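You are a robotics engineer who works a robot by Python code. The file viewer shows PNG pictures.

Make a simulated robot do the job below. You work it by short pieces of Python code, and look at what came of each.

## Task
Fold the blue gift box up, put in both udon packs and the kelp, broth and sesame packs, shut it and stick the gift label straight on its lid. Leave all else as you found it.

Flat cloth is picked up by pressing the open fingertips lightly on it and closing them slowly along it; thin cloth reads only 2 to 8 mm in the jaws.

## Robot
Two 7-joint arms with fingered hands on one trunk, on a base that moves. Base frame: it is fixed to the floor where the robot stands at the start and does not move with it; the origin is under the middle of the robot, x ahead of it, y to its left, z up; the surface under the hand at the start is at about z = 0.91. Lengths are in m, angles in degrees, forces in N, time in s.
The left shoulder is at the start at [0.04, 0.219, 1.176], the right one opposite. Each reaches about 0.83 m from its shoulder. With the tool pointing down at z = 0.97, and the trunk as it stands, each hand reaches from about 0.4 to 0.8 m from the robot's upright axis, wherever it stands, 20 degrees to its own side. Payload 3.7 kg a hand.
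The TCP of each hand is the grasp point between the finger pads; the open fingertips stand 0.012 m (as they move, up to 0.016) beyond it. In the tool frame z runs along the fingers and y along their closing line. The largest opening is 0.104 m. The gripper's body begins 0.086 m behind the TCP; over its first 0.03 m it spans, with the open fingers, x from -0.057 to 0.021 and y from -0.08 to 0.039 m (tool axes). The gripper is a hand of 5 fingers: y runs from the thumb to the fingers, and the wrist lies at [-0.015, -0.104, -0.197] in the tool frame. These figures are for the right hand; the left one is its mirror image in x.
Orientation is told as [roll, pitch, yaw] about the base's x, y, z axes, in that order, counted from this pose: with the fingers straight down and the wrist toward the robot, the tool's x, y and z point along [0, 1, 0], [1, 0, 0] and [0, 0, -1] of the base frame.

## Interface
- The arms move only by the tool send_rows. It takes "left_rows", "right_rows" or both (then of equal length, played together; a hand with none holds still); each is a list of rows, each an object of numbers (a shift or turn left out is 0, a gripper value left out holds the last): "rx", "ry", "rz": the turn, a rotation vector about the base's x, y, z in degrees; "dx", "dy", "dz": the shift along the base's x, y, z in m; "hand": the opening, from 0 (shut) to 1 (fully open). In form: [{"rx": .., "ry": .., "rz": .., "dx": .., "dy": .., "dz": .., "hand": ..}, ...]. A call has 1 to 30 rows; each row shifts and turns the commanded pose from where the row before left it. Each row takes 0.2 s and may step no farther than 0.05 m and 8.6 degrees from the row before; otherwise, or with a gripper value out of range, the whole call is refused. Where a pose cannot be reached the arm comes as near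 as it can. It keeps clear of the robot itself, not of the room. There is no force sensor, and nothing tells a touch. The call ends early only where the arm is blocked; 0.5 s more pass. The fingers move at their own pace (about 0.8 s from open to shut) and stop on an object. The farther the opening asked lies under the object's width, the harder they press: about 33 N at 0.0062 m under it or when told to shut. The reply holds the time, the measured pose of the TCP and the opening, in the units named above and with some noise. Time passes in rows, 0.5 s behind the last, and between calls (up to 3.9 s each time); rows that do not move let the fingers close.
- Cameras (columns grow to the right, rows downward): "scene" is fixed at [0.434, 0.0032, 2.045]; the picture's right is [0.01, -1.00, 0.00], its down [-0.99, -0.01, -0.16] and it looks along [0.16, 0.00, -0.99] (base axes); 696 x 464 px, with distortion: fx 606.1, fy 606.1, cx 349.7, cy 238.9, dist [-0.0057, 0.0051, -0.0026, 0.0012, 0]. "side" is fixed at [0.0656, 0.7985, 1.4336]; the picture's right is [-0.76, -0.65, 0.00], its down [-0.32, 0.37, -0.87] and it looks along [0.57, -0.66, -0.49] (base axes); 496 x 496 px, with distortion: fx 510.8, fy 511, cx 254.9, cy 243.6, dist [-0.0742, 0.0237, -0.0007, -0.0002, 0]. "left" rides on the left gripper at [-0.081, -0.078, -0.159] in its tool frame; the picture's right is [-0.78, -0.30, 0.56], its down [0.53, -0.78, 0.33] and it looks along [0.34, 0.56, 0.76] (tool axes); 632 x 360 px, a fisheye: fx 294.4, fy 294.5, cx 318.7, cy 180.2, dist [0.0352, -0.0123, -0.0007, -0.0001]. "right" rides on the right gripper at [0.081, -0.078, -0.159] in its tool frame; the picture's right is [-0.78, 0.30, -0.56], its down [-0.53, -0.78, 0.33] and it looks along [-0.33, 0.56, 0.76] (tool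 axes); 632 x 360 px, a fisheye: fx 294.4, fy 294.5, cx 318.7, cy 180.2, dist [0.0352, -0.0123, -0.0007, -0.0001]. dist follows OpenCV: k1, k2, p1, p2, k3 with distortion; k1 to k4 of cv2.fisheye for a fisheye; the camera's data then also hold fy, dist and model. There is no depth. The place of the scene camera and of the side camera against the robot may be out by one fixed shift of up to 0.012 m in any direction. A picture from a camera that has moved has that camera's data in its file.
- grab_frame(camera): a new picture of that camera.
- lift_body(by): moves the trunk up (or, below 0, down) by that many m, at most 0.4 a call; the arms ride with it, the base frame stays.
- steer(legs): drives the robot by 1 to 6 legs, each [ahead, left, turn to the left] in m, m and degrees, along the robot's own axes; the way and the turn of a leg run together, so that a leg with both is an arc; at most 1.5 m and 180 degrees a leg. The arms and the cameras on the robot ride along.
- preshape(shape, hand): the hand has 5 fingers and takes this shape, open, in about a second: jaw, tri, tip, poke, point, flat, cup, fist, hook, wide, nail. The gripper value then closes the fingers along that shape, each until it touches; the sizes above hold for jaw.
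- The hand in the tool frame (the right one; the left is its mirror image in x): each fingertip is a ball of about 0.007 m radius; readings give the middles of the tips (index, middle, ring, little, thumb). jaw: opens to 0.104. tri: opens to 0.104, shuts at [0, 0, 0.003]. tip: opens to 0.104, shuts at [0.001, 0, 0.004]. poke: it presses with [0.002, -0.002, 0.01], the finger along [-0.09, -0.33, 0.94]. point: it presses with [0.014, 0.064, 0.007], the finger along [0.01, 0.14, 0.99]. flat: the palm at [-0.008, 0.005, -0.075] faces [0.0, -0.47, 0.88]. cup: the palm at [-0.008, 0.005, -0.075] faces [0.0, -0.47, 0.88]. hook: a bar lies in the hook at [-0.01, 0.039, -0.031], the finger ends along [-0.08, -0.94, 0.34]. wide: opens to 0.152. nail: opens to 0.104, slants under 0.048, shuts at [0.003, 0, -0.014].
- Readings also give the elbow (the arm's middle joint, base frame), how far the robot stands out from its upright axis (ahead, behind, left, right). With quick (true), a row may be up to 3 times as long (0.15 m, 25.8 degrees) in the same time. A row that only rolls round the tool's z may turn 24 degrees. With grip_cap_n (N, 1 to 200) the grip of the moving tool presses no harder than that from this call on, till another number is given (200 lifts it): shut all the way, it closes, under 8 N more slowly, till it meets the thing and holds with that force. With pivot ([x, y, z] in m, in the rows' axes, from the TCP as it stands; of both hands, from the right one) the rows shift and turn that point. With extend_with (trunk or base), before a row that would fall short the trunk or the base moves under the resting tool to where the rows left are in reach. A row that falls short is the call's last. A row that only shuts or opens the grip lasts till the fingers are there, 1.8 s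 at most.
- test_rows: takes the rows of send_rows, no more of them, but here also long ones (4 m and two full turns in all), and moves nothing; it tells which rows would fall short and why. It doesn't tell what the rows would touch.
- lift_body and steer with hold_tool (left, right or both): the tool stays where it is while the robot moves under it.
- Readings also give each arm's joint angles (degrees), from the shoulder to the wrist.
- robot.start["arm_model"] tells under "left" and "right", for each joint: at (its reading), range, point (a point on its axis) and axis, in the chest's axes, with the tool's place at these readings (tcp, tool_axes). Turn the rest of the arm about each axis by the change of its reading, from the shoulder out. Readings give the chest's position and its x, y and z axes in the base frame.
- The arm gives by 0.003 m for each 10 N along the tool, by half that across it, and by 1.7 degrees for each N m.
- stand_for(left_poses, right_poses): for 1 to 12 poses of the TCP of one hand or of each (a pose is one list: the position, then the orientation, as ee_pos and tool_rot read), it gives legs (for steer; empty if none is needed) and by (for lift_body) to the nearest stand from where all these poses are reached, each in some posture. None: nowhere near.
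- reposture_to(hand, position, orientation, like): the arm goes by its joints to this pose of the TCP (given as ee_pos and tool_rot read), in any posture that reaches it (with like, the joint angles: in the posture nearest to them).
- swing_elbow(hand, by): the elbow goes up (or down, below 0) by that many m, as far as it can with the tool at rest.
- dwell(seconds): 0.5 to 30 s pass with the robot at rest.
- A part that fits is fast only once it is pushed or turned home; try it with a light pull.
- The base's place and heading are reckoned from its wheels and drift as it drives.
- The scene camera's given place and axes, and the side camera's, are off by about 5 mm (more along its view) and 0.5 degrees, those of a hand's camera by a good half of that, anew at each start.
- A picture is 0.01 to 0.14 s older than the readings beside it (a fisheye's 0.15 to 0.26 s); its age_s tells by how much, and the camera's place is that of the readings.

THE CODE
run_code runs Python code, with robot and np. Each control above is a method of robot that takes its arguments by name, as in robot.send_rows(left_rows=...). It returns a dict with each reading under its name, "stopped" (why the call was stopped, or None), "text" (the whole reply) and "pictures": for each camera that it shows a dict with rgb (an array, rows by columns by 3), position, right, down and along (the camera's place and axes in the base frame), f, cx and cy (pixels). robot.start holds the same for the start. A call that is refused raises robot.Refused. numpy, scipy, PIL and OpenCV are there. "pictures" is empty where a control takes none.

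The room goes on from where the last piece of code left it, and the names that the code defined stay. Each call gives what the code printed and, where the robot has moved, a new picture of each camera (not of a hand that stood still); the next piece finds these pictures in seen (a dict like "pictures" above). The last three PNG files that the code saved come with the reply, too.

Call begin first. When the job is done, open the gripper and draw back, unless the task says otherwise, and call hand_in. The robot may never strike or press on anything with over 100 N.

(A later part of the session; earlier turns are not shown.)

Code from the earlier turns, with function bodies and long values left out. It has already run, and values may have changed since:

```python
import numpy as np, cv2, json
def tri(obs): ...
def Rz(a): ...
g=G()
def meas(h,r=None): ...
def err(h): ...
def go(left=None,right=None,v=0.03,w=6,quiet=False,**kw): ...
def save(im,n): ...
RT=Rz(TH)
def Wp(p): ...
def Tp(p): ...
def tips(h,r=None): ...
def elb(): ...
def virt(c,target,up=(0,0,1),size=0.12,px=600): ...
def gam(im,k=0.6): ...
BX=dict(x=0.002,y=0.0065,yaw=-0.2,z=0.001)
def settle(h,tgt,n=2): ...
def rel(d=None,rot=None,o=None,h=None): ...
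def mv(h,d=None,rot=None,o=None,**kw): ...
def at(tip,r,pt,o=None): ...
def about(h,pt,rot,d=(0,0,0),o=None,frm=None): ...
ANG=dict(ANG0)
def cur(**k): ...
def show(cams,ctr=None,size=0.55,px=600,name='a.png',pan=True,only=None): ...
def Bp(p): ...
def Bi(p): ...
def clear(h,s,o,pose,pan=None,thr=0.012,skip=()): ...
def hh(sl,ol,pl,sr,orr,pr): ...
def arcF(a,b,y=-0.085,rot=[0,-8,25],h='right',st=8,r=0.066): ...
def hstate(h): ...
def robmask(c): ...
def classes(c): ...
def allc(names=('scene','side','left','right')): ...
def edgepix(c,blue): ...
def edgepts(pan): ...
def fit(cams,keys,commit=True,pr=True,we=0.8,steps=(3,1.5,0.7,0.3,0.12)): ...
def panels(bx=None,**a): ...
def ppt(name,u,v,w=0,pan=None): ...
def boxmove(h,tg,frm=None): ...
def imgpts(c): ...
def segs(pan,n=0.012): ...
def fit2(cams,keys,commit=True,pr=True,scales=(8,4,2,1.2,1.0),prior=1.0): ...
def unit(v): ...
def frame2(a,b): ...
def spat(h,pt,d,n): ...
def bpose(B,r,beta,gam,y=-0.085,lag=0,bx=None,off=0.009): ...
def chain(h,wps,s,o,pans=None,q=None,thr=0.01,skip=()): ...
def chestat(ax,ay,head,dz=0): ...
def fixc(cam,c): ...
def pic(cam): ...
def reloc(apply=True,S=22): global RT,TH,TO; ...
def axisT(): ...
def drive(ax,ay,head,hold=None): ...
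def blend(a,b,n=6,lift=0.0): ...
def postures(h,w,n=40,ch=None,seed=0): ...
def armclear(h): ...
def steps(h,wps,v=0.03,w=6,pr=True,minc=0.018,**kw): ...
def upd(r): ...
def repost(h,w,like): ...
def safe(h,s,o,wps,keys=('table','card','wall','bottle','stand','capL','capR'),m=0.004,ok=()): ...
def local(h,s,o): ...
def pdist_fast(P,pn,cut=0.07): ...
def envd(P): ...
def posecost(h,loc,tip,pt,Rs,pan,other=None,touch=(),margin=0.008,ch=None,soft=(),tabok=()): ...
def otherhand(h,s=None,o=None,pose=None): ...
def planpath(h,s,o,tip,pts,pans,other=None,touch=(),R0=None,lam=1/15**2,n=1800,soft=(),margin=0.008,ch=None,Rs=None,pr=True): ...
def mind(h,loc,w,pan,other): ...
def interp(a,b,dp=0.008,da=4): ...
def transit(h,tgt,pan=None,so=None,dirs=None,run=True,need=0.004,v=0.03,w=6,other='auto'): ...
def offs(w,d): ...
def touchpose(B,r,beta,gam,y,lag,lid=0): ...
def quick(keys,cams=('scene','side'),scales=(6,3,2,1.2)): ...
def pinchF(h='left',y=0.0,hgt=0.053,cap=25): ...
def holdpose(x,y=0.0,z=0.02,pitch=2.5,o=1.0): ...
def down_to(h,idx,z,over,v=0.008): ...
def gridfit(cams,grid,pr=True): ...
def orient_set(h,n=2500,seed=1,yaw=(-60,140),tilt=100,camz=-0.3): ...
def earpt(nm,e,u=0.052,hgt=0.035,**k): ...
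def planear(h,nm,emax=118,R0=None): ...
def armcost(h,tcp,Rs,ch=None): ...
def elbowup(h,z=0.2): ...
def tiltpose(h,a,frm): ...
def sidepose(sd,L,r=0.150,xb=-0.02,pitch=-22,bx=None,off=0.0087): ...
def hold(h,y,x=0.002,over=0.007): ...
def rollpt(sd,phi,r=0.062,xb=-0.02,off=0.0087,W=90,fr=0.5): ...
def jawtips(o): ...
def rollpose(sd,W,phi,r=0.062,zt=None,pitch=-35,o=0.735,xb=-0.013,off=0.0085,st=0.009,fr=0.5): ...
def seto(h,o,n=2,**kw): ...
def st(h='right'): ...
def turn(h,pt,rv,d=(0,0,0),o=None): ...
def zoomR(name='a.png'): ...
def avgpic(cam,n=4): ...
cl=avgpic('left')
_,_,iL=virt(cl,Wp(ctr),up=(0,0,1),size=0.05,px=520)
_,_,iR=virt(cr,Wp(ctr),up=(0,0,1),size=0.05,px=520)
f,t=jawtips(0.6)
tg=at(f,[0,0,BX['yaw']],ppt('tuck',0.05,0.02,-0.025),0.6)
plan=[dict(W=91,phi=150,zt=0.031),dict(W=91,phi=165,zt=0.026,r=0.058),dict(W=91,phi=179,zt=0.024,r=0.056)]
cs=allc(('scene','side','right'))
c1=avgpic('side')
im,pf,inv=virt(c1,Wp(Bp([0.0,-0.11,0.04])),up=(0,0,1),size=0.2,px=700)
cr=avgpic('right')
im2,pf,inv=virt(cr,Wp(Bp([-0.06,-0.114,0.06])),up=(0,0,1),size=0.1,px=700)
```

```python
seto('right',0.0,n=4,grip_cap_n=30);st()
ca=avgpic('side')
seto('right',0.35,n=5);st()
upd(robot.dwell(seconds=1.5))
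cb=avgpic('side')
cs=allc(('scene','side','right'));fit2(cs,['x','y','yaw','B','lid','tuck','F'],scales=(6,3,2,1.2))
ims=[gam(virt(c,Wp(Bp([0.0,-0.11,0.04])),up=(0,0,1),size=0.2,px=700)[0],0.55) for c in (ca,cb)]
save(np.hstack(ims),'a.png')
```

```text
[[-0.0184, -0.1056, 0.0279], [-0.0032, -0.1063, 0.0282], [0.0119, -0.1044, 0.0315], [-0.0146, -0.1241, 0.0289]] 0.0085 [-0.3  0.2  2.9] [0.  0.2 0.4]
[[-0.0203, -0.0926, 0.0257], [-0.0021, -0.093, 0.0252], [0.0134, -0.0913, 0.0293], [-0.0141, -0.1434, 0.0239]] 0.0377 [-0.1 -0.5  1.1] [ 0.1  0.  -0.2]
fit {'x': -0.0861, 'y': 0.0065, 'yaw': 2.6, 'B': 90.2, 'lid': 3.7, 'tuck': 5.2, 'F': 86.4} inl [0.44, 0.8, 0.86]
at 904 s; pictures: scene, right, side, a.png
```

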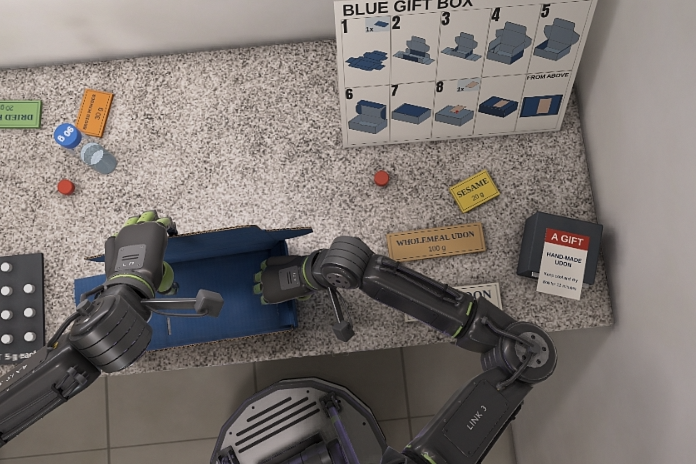

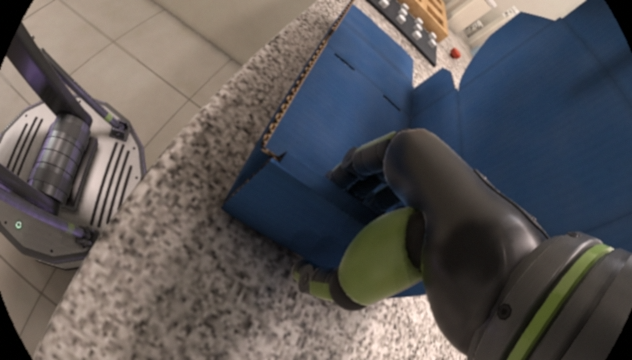

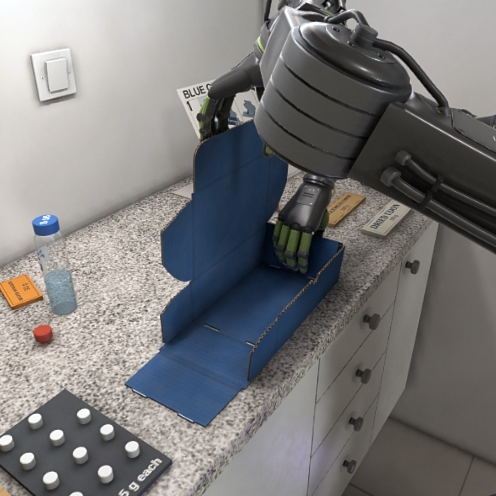

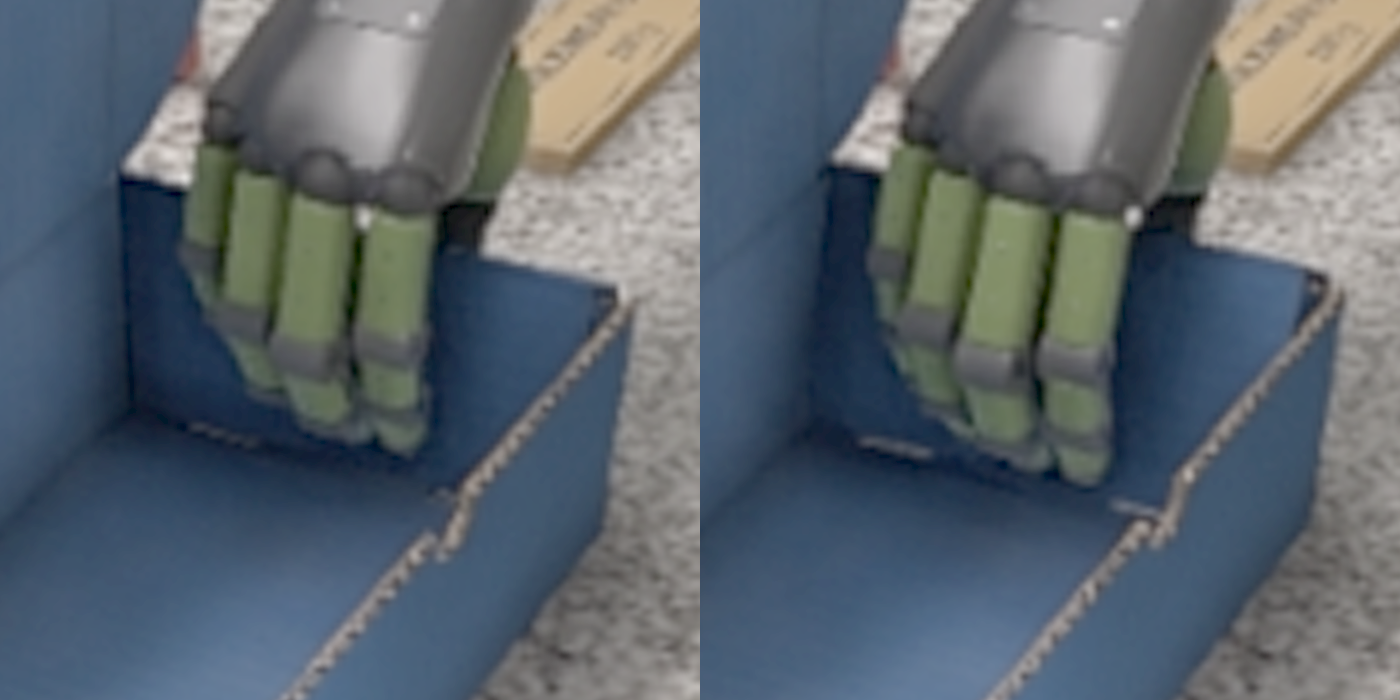

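```python
p,R=g.cmd['right']
seto('right',0.0,n=5,grip_cap_n=20);st()
cs=allc(('scene','side','right'));fit2(cs,['x','y','yaw','B','F'],scales=(6,3,2,1.2))
ca=avgpic('side');ra=avgpic('right')
for i in range(3):
    mv('right',[0,0,-0.0018],quiet=True);st()
cb=avgpic('side');rb=avgpic('right')
ims=[gam(virt(c,Wp(Bp([0.0,-0.11,0.04])),up=(0,0,1),size=0.18,px=700)[0],0.5) for c in (ca,cb)]
im2=[gam(virt(c,Wp(Bp([-0.07,-0.116,0.075])),up=(0,0,1),size=0.05,px=700)[0],0.55)[150:550] for c in (ra,rb)]
save(np.vstack([np.hstack(ims),np.hstack(im2)]),'a.png')
```

```text
[[-0.0212, -0.0977, 0.0258], [-0.0039, -0.0968, 0.0255], [0.0122, -0.0982, 0.0308], [-0.0154, -0.1174, 0.0273]] 0.0142 [-0.2 -0.7  0.8] [0.  0.1 0.1]
fit {'x': -0.0858, 'y': 0.0154, 'yaw': 2.9, 'B': 90.3, 'F': 85.9} inl [0.39, 0.75, 0.83]
[[-0.0218, -0.1057, 0.0258], [-0.0044, -0.1059, 0.0253], [0.0116, -0.1063, 0.0308], [-0.0152, -0.1254, 0.0271]] 0.0128 [0.5 0.1 2.6] [0.  0.1 0.1]
[[-0.0226, -0.1081, 0.0228], [-0.0061, -0.1069, 0.0219], [0.0099, -0.1073, 0.0274], [-0.0188, -0.1268, 0.0238]] 0.0127 [-1.2 -0.9  0.9] [ 0.2  0.1 -0.1]
[[-0.0224, -0.1079, 0.0226], [-0.0071, -0.1073, 0.0219], [0.01, -0.1071, 0.0272], [-0.0187, -0.1266, 0.0236]] 0.0127 [-1.1 -0.7  2.5] [ 0.2  0.1 -0.1]
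at 908 s; pictures: scene, right, side, a.png
```

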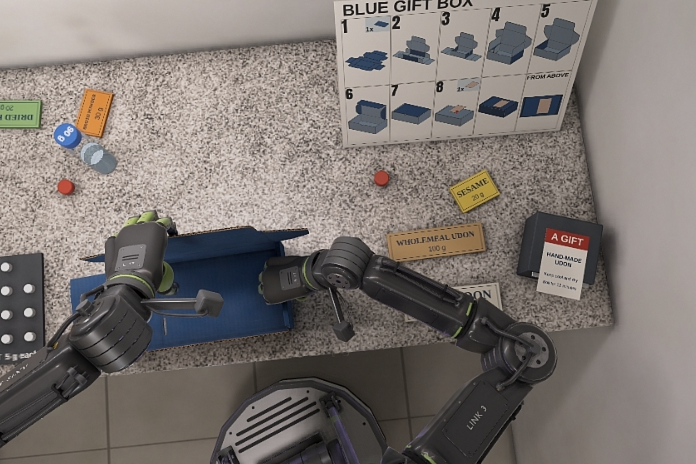

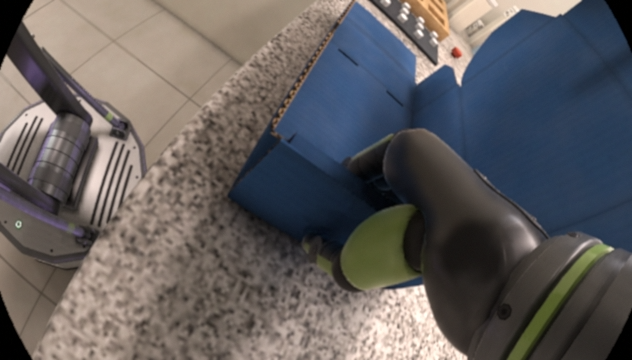

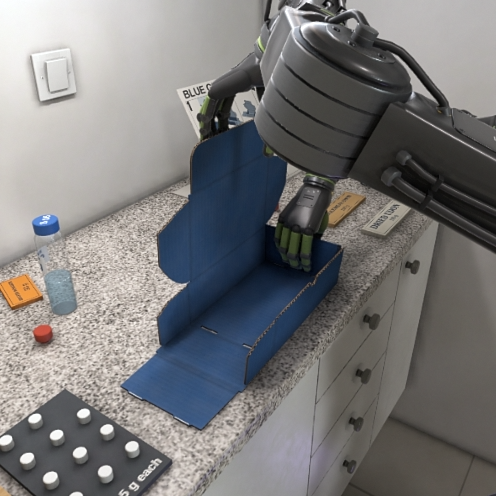

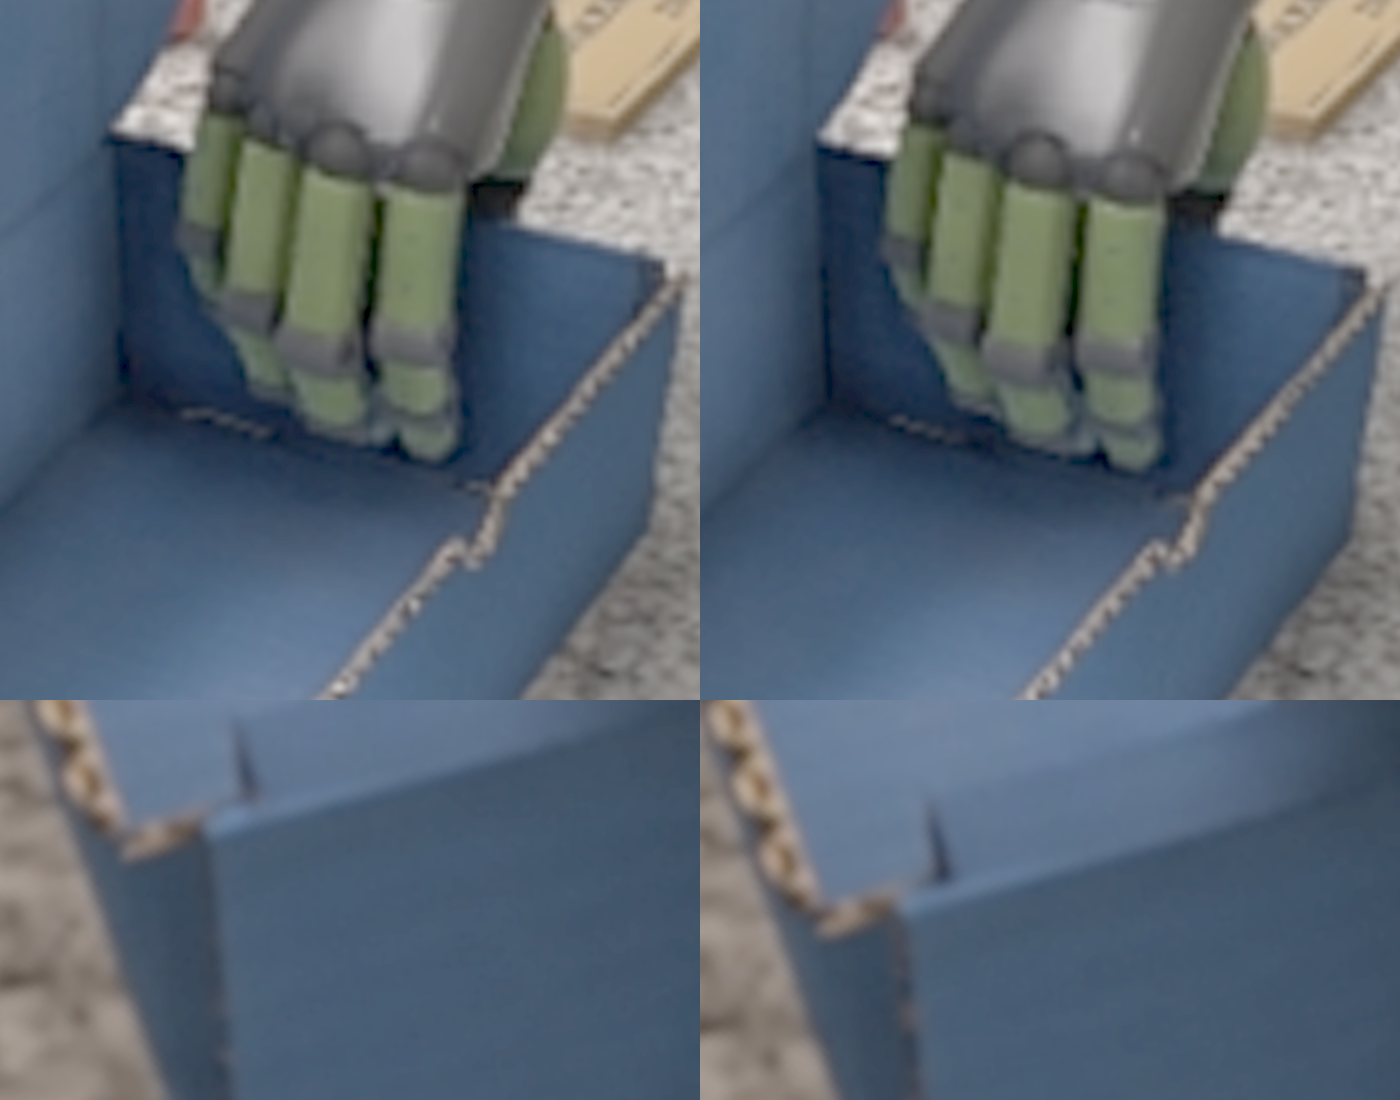

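```python
for i in range(3):
    mv('right',[0,0,-0.0018],quiet=True);st()
cc=avgpic('side');rc=avgpic('right')
ims=[gam(virt(c,Wp(Bp([0.03,-0.11,0.02])),up=(0,0,1),size=0.12,px=700)[0],0.45) for c in (cb,cc)]
im2=[gam(virt(c,Wp(Bp([-0.07,-0.116,0.075])),up=(0,0,1),size=0.05,px=700)[0],0.55)[150:550] for c in (rb,rc)]
save(np.vstack([np.hstack(ims),np.hstack(im2)]),'a.png')
```

```text
[[-0.0223, -0.1078, 0.0223], [-0.007, -0.1072, 0.0216], [0.0101, -0.1071, 0.0269], [-0.0186, -0.1265, 0.0233]] 0.0128 [-1.  -0.6  4. ] [ 0.2  0.  -0.2]
[[-0.0216, -0.1058, 0.0217], [-0.0047, -0.1056, 0.0224], [0.0117, -0.1045, 0.0258], [-0.0178, -0.1245, 0.0228]] 0.0137 [-0.3  1.4  5.3] [ 0.2 -0.1 -0.2]
[[-0.0215, -0.1057, 0.0213], [-0.0046, -0.1055, 0.0219], [0.012, -0.1047, 0.0255], [-0.0178, -0.1244, 0.0223]] 0.0138 [-0.3  1.5  6.6] [ 0.4 -0.2 -0.2]
at 909 s; pictures: scene, side, a.png
```

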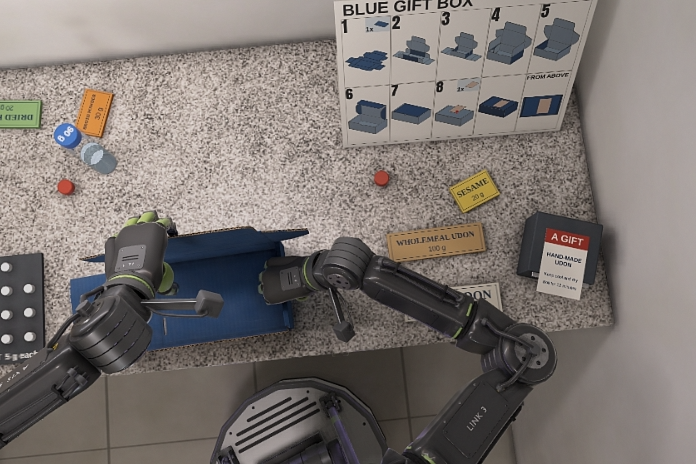

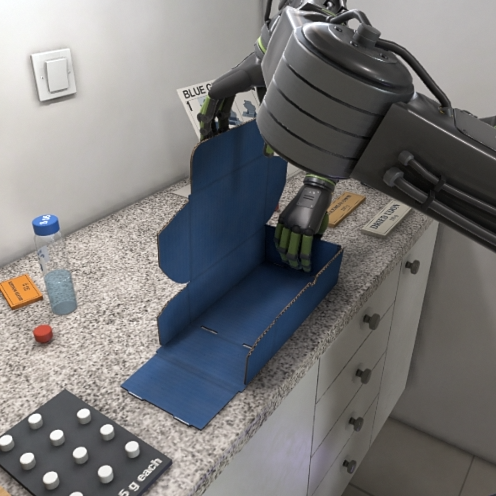

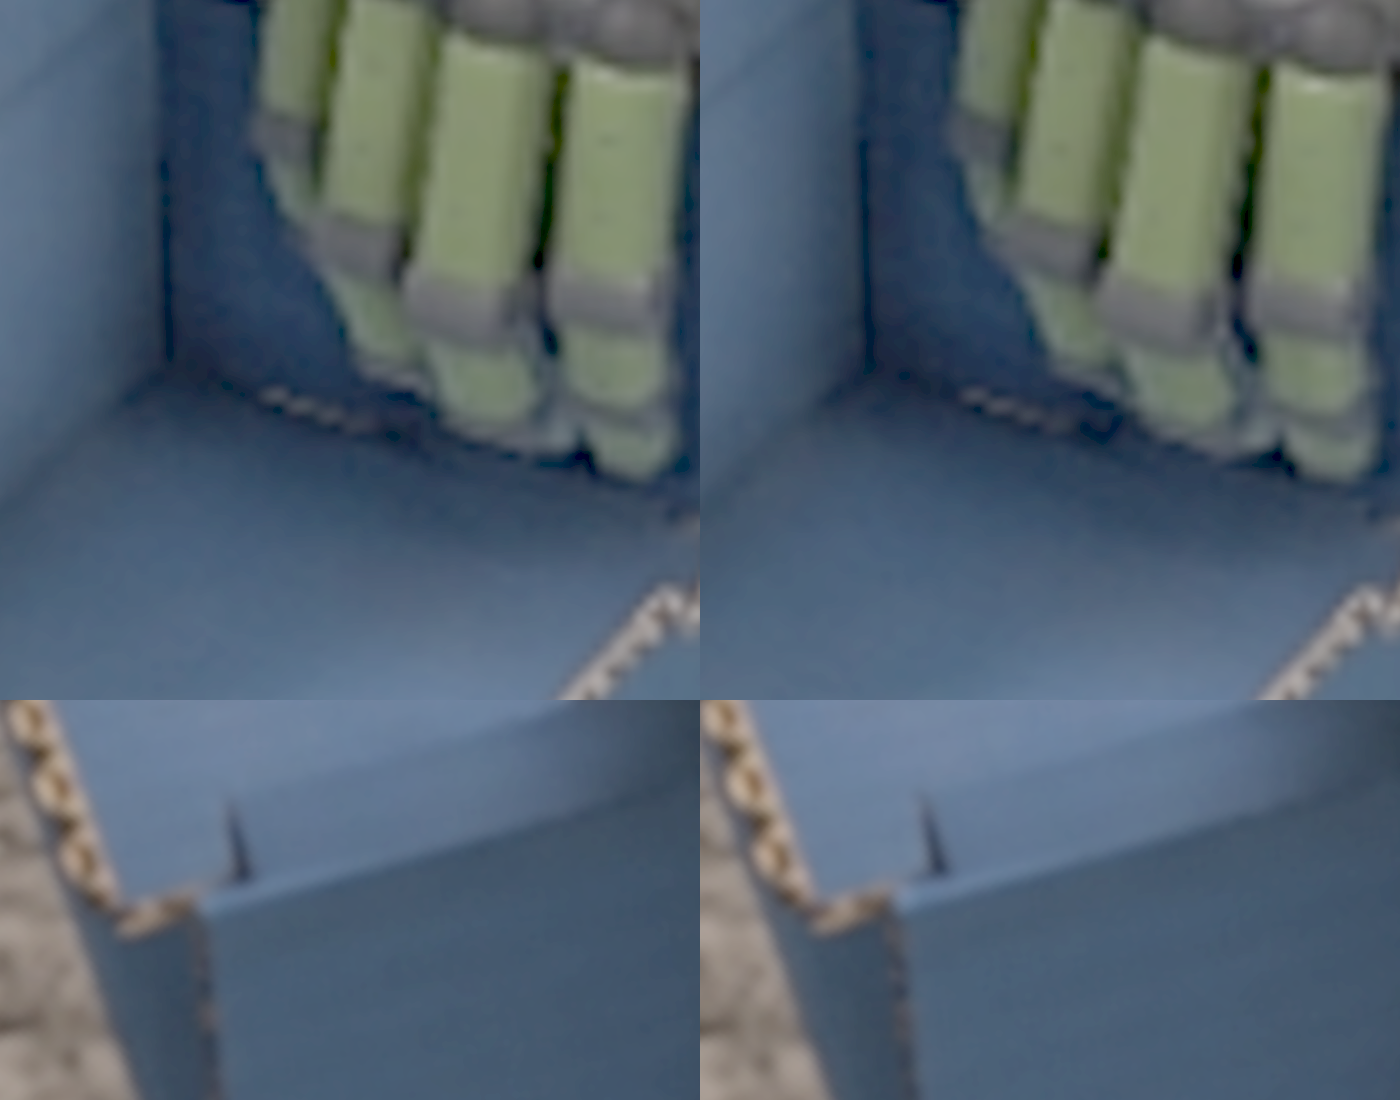

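```python
mv('right',[0,0,0.003],quiet=True)
seto('right',0.0,n=3,grip_cap_n=8);st()
go(left=rel([0.022,0,0],h='left'),v=0.006,quiet=True)
cs=allc(('scene','side','right'));fit2(cs,['x','y','yaw','B','lid','tuck','F'],scales=(6,3,2,1.2))
print(clear('left','jaw',0.6,meas('left'),cur(),thr=0.03))
go(left=rel([0,0,0.06],h='left'),v=0.02,quiet=True)
cs=allc(('scene','side','right'));fit2(cs,['x','y','yaw','B','lid','tuck','F'],scales=(6,3,2,1.2));st()
for x in (-0.009,-0.003):
    L=at([0,0.0585,0.004],[0,3,BX['yaw']],Bp([x,0.045,0.018]),1.0);print(clear('left','jaw',1,L,cur()),hh('jaw',1,L,'jaw',0.05,meas('right')))
print(clear('left','jaw',1,offs(L,[0,0,0.075]),cur(),thr=0.03))
```

```text
[[-0.0239, -0.1063, 0.0191], [-0.0061, -0.1055, 0.0205], [0.0093, -0.1056, 0.0229], [-0.0187, -0.1266, 0.019]] 0.013 [-1.8  1.4  2.2] [0.4 0.  0. ]
fit {'x': -0.0863, 'y': 0.0127, 'yaw': 2.4, 'B': 90.4, 'lid': 2.2, 'tuck': 6.0, 'F': 86.1} inl [0.43, 0.78, 0.85]
{'tuck': 'idx3:23 mid3:23 ring3:24'}
fit {'x': -0.0859, 'y': 0.0125, 'yaw': 2.2, 'B': 90.4, 'lid': 1.8, 'tuck': 6.4, 'F': 86.1} inl [0.47, 0.69, 0.82]
[[-0.0199, -0.1033, 0.0201], [-0.0018, -0.1032, 0.0206], [0.0136, -0.1031, 0.0231], [-0.0136, -0.1245, 0.0208]] 0.0133 [1.  0.9 2.4] [0.1 0.  0. ]
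{'base': 'mid3:9 idx3:10', 'F': 'th1:11', 'table': 'mid3:11 idx3:12'} (101, 'idx1', 'mid1')
{'base': 'mid3:9 idx3:10', 'F': 'th1:6 th2:8', 'table': 'mid3:11 idx3:12'} (100, 'idx1', 'mid1')
{}
at 913 s; pictures: scene, left, side
```

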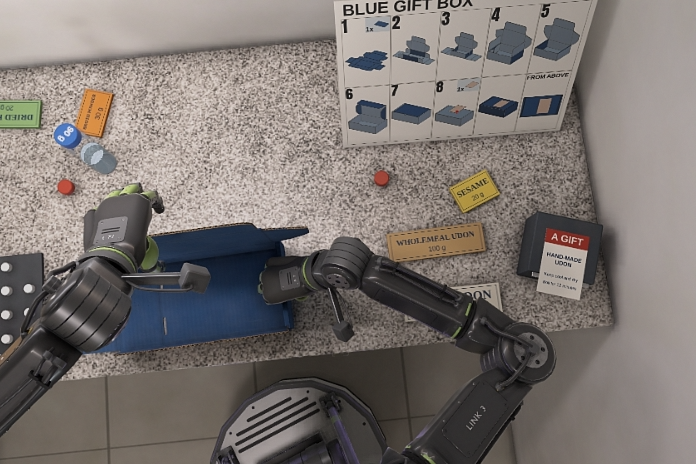

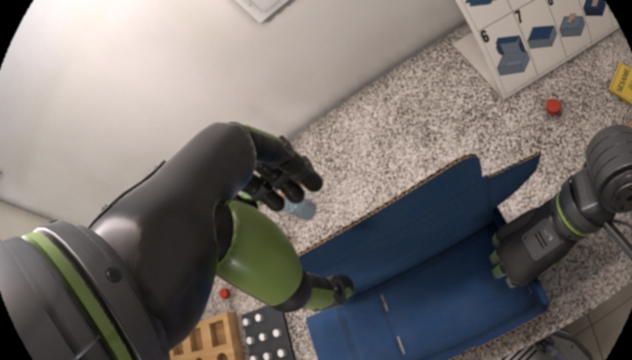

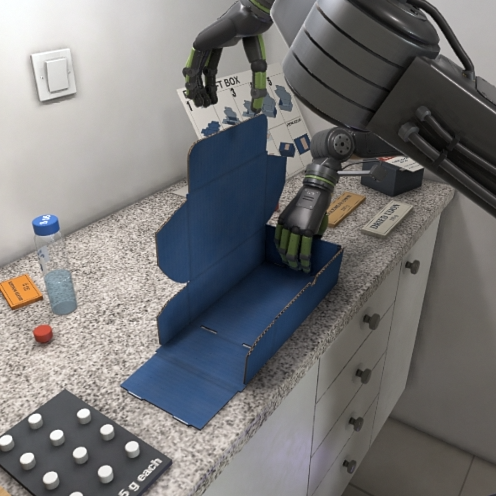

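```python
seto('left',1.0,n=1)
L=at([0,0.0585,0.004],[0,3,BX['yaw']],Bp([-0.006,0.04,0.018]),1.0)
transit('left',offs(L,[0,0,0.08]),so=('jaw',1.0),need=0.012)
go(left=L,v=0.012,quiet=True);settle('left',L);g.ez['left']=(err('left')[0]@RT)[2]
down_to('left',1,0.0105,0.005)
cs=allc(('scene','side','right'));fit2(cs,['x','y','yaw','B','lid','F'],scales=(6,3,2,1.2));st()
def cornerR(name='a.png'):
    global cl,cr,iL,iR
    cl=avgpic('left');cr=avgpic('right');ctr=Bp([-0.073,-0.116,0.076])
    a,_,iL=virt(cl,Wp(ctr),up=(0,0,1),size=0.04,px=700);b,_,iR=virt(cr,Wp(ctr),up=(0,0,1),size=0.04,px=700)
    save(np.hstack([gam(a,0.55),gam(b,0.55)]),name)
cornerR()
```

```text
transit left (-0.04, 0, 0.06) (-0.05, 0, 0) arm [0.256 0.719] [ 102.   11. -102.  114.   62.  -74.   91.]
left down [-0.0918  0.0638  0.0116] [ 2.8 -0.8  5.2]
fit {'x': -0.0867, 'y': 0.0123, 'yaw': 1.9, 'B': 91.8, 'lid': -0.7, 'F': 86.6} inl [0.59, 0.76, 0.88]
[[-0.0186, -0.1062, 0.0176], [-0.0022, -0.1043, 0.0186], [0.0125, -0.1042, 0.0206], [-0.014, -0.1261, 0.0177]] 0.011 [-0.6 -0.4  0.4] [0.1 0.1 0.2]
at 937 s; pictures: scene, left, side, a.png
```

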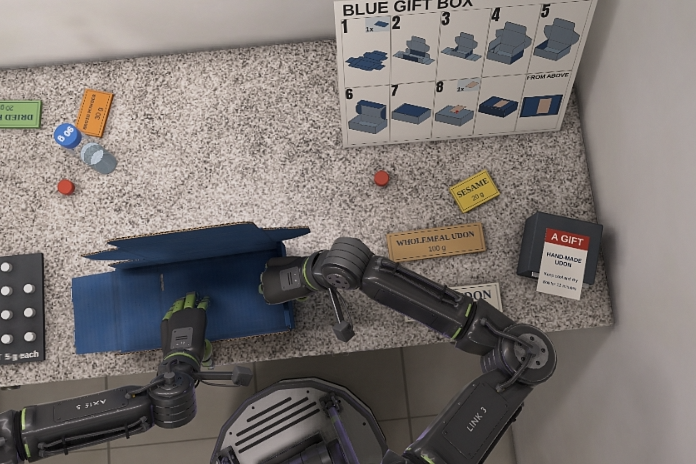

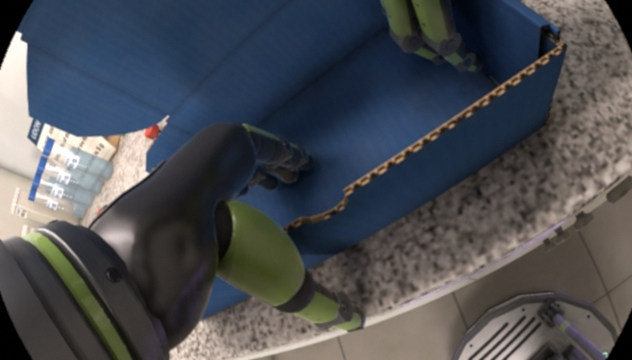

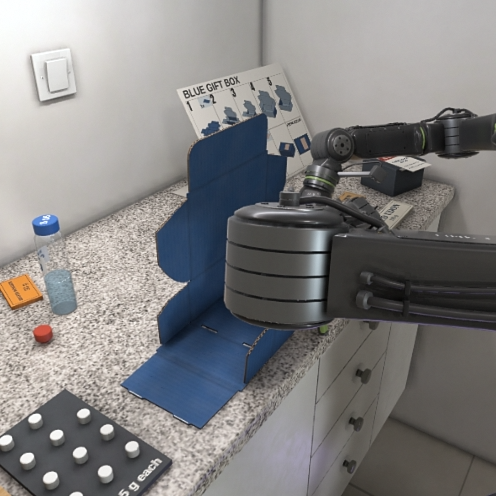

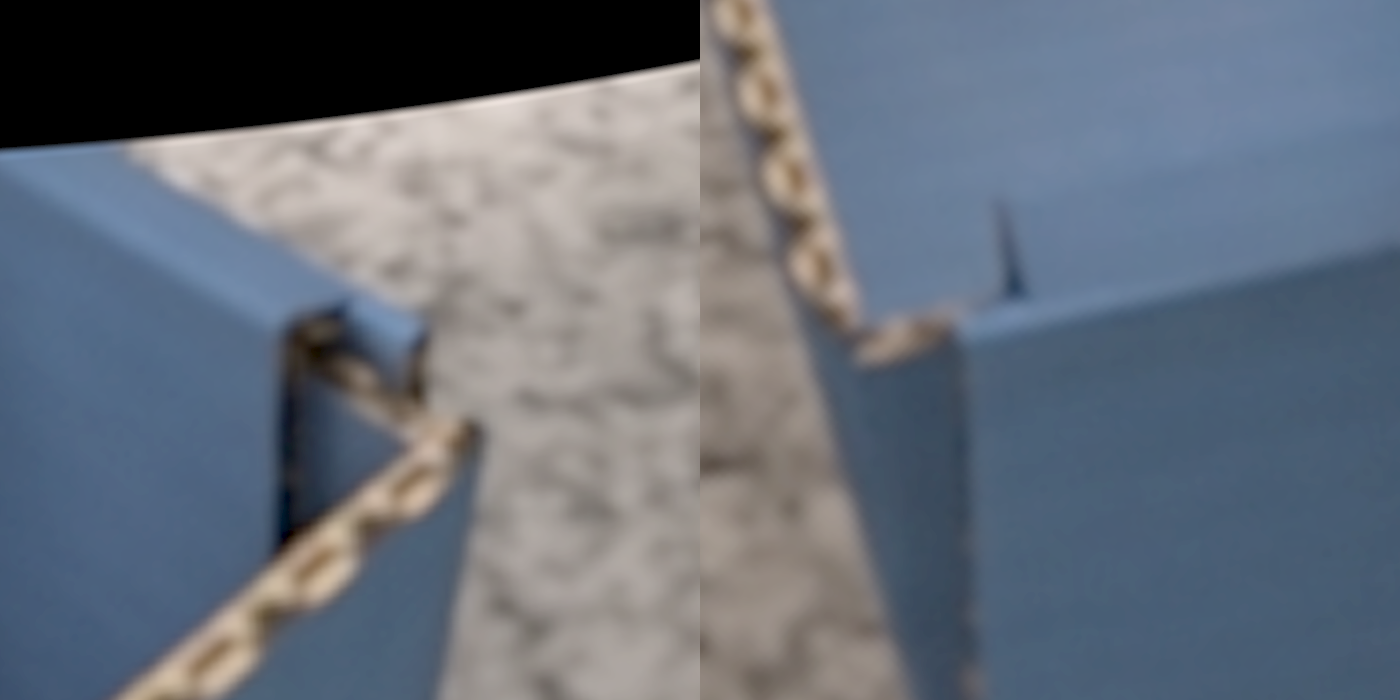

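```python
for nm,a,b in(('outer crease end',(350,305),(1015-700,293)),('inner crease end',(285,328),(997-700,200)),('wall corner',(420,330),(960-700,332)),('F corner',(470,428),(860-700,345))):
    p,e=tri([(cl,)+iL(*a),(cr,)+iR(*b)]);print(nm,Bi(Tp(p)).round(4),e)
print(elb(),armclear('left'),g.last['left_joint angles'])
ay=Rz(BX['yaw'])@[0,1,0]
for i in range(2):
    go(left=about('left',tips('left')[1],ay*3.0),quiet=True)
    c=pic('left');fit2([c,pic('right')],['F'],scales=(6,3,2));print(Bi(tips('left'))[[1,4]].round(4).tolist(),(err('left')[0]@RT).round(1))
cornerR();st()
```

```text
outer crease end [-0.0743 -0.1151  0.0807] [0.0005, 0.0005]
inner crease end [-0.074  -0.1098  0.0827] [0.0003, 0.0003]
wall corner [-0.078  -0.1165  0.08  ] [0.0004, 0.0004]
F corner [-0.0834 -0.1141  0.0779] [0.0002, 0.0002]
{'left': array([-0.3054,  0.3297,  0.3185]), 'right': array([-0.2489, -0.4548,  0.2082])} (np.float64(0.165), np.float64(0.717)) [91.7, 8.2, -110.9, 111.7, 46.0, -71.4, 97.9]
fit {'F': 86.6} inl [0.26, 0.66]
[[-0.0048, 0.0504, 0.0107], [-0.1219, 0.0392, 0.0219]] [ 3.2 -0.9  5.3]
fit {'F': 87.1} inl [0.34, 0.56]
[[-0.0023, 0.0511, 0.0112], [-0.1201, 0.0396, 0.0282]] [ 4.6 -0.8  5.5]
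[[-0.0186, -0.1062, 0.0177], [-0.0022, -0.1043, 0.0187], [0.0125, -0.1042, 0.0207], [-0.014, -0.1261, 0.0178]] 0.011 [-0.6 -0.4  0.5] [0.1 0.1 0.2]
at 938 s; pictures: scene, left, side, a.png
```

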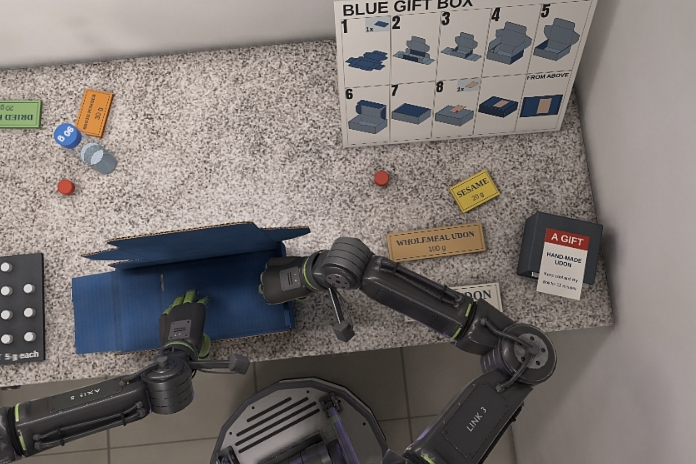

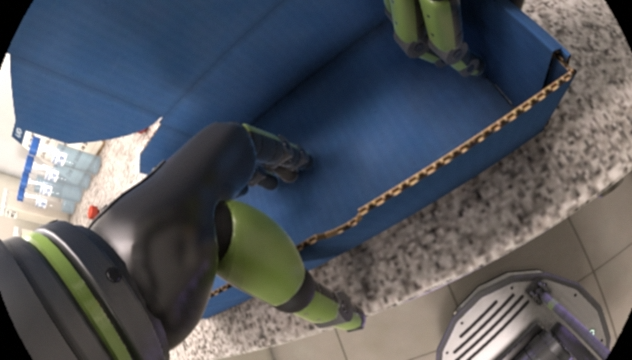

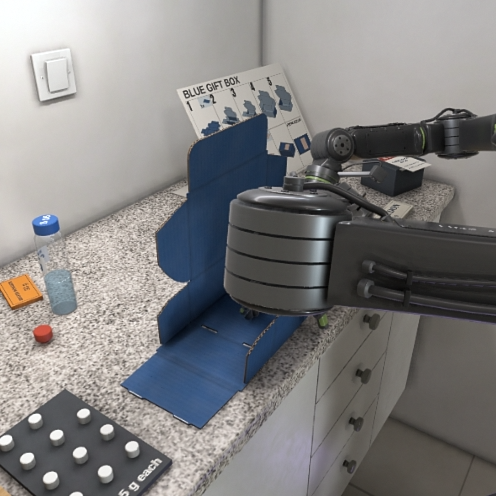

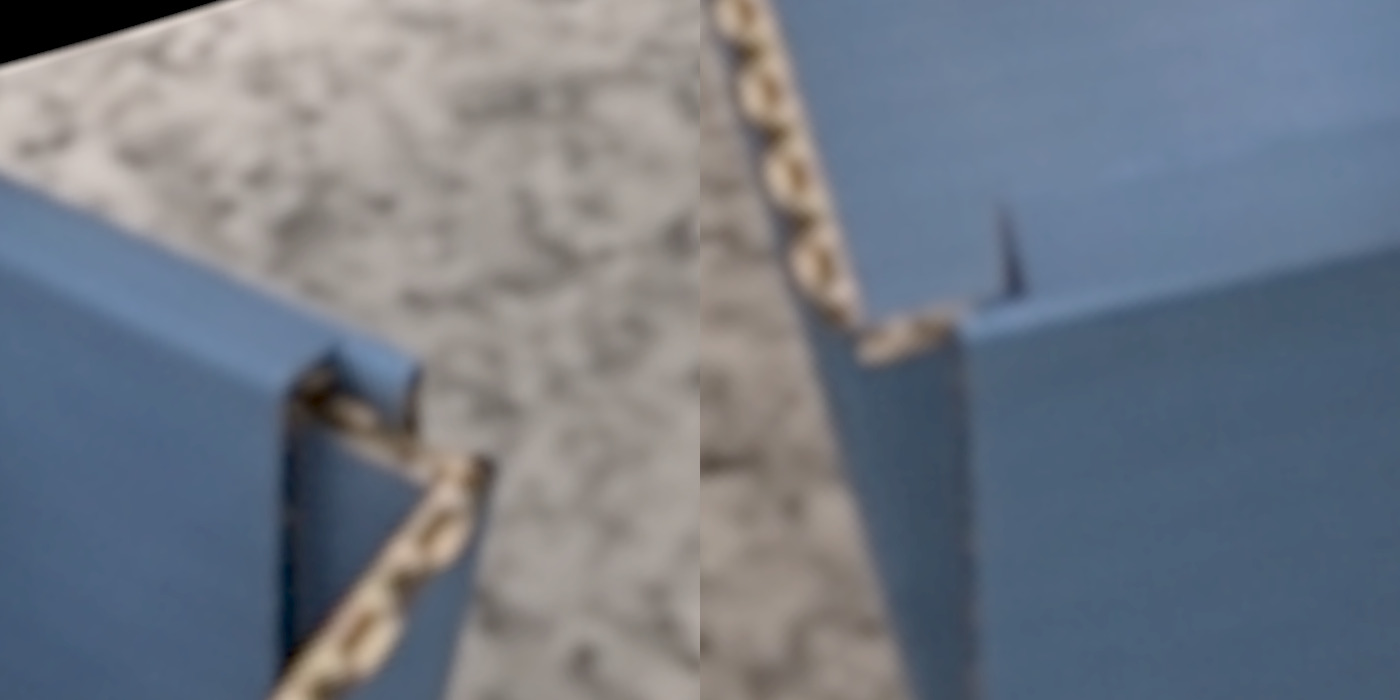

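```python
def closefix(h,o1,v=0.004):
    o0=g.open[h];p,R=g.cmd[h];d=R@(jawtips(o0)[0]-jawtips(o1)[0]);return (p+d,R,o1)
for o in (0.9,0.8,0.7):
    w=closefix('left',o);print(o,clear('left','jaw',o,w,cur(F=87),thr=0.02,skip=('base',)))
for o in (0.92,0.84):
    go(left=closefix('left',o),v=0.003,quiet=True);upd(robot.dwell(seconds=0.5))
    c=pic('left');fit2([c,pic('right')],['F'],scales=(6,3,2));print(Bi(tips('left'))[[1,4]].round(4).tolist(),(err('left')[0]@RT).round(1),g.last['left_gripper_width'])
cornerR();st()
```

```text
0.9 {'F': 'th1:-3 th2:1', 'table': 'mid3:-4 idx3:-3 ring3:-0'}
0.8 {'F': 'th1:-8 th2:-5 th3:13', 'table': 'mid3:-4 idx3:-3 ring3:-0'}
0.7 {'F': 'th1:-12 th2:-10 th3:5', 'table': 'mid3:-4 idx3:-3 ring3:-0'}
fit {'F': 90.0} inl [0.4, 0.37]
[[-0.0024, 0.0495, 0.0105], [-0.1075, 0.0386, 0.0228]] [ 4.4 -1.4  4.3] 0.0941
fit {'F': 92.5} inl [0.21, 0.13]
[[-0.0234, 0.0512, 0.0103], [-0.0816, 0.0402, 0.0194]] [3.6 0.  2.7] 0.0453
[[-0.019, -0.1062, 0.0177], [-0.0016, -0.1051, 0.0176], [0.0131, -0.1042, 0.021], [-0.0128, -0.1248, 0.0173]] 0.0089 [-0.  -0.3  0.8] [ 0.1  0.1 -0.1]
at 941 s; pictures: scene, left, side, a.png
```

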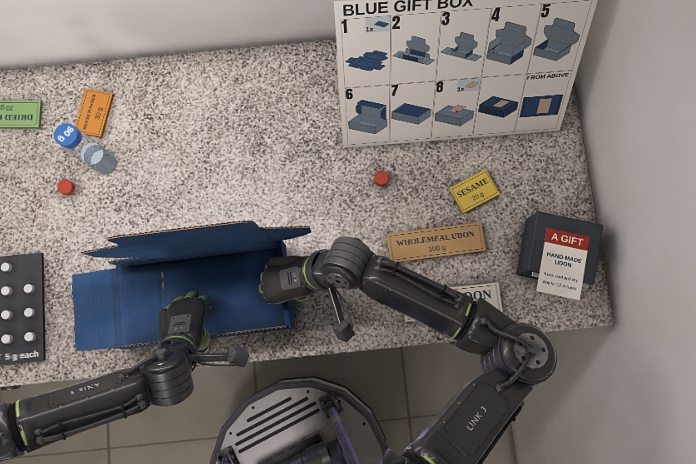

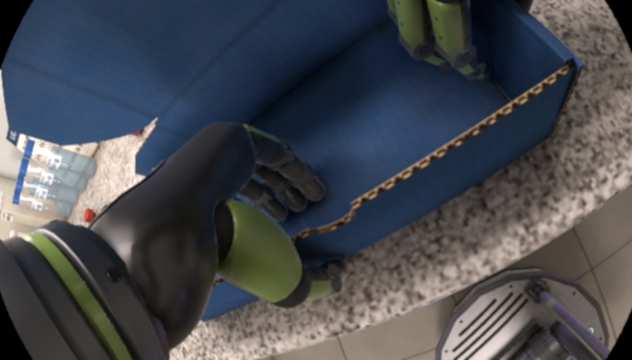

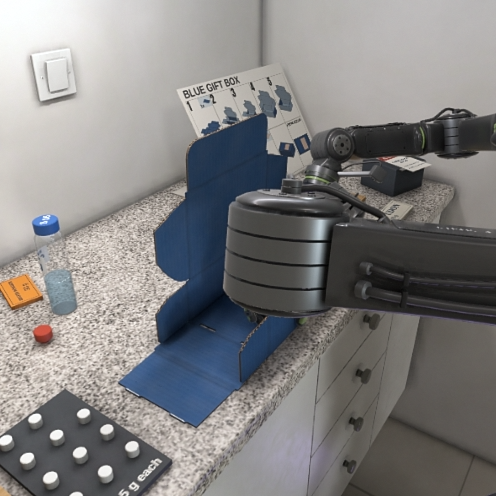

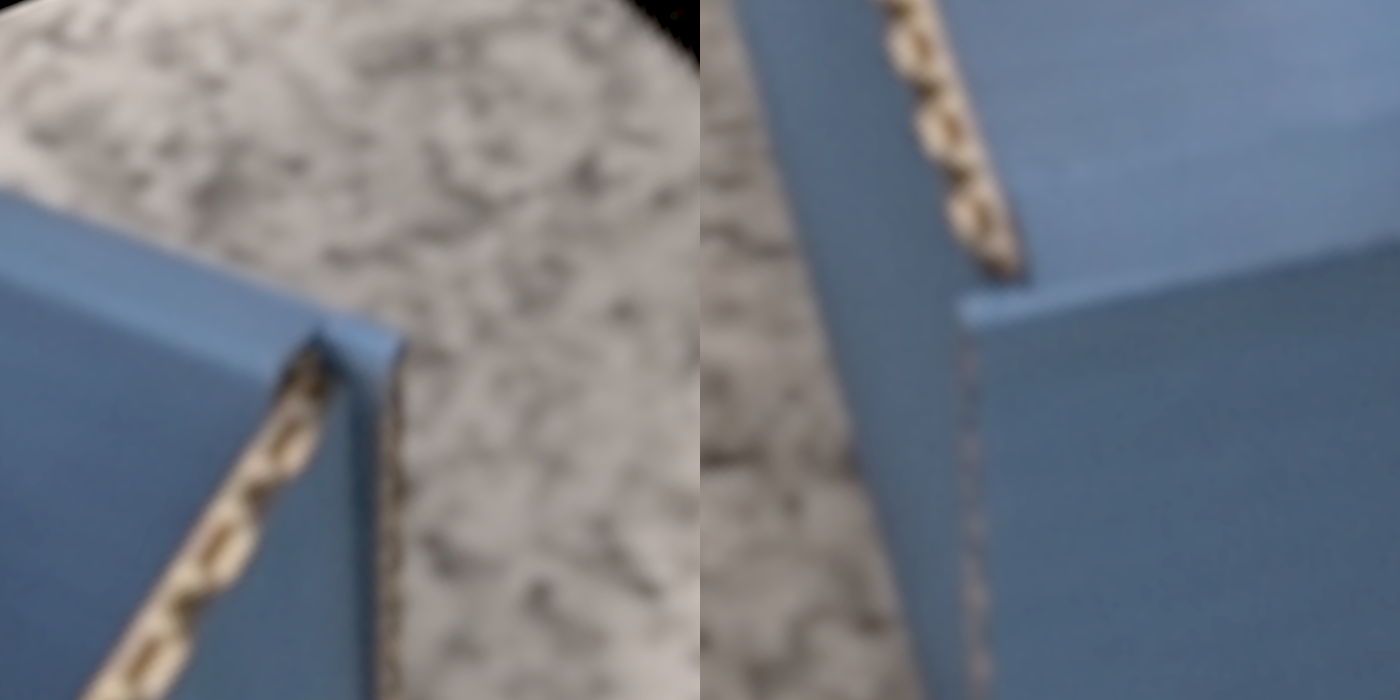

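```python
go(left=rel([0,0,0.005],h='left'),v=0.004,quiet=True)
seto('left',1.0,n=3)
print(Bi(tips('left'))[[1,4]].round(4).tolist(),(err('left')[0]@RT).round(1),g.last['left_gripper_width'])
ANG['F']=91
cs=allc(('scene','side','right'));fit2(cs,['x','y','yaw','B','lid','F'],scales=(6,3,2,1.2));st()
def footR():
    c=avgpic('left');return gam(virt(c,Wp(Bp([-0.03,-0.113,0.008])),up=(0,0,1),size=0.07,px=700)[0],0.45)
f0=footR();cornerR('b.png')
seto('right',0.0,n=2,grip_cap_n=18)
for i in range(3):
    mv('right',[0,0,-0.0018],quiet=True);st()
f1=footR();cornerR('c.png')
save(np.hstack([f0,f1]),'a.png')
```

```text
[[0.0031, 0.0531, 0.0118], [-0.1139, 0.0406, 0.03]] [2.  0.9 3.1] 0.0951
fit {'x': -0.085, 'y': 0.0123, 'yaw': 1.0, 'B': 91.7, 'lid': -0.7, 'F': 90.4} inl [0.56, 0.8, 0.65]
[[-0.019, -0.1066, 0.0175], [-0.0016, -0.1052, 0.0174], [0.0148, -0.1051, 0.021], [-0.0124, -0.125, 0.0171]] 0.0091 [-0.1 -0.3  0.6] [0.  0.1 0.1]
[[-0.0189, -0.1062, 0.0163], [-0.0019, -0.1043, 0.0171], [0.0161, -0.1038, 0.0197], [-0.0121, -0.1252, 0.0172]] 0.0077 [0.9 0.7 2.2] [ 0.  -0.1 -0.2]
[[-0.0189, -0.105, 0.0169], [-0.0021, -0.1056, 0.0172], [0.0163, -0.1053, 0.0191], [-0.0117, -0.1246, 0.0168]] 0.0071 [0.9 0.9 3.7] [ 0.3 -0.2  0. ]
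[[-0.0203, -0.1066, 0.0173], [-0.0035, -0.1071, 0.0176], [0.0149, -0.1068, 0.0195], [-0.0131, -0.1261, 0.0171]] 0.0071 [-0.5 -0.6  5.9] [ 0.4 -0.2  0. ]
at 970 s; pictures: scene, left, side, b.png, c.png, a.png
```

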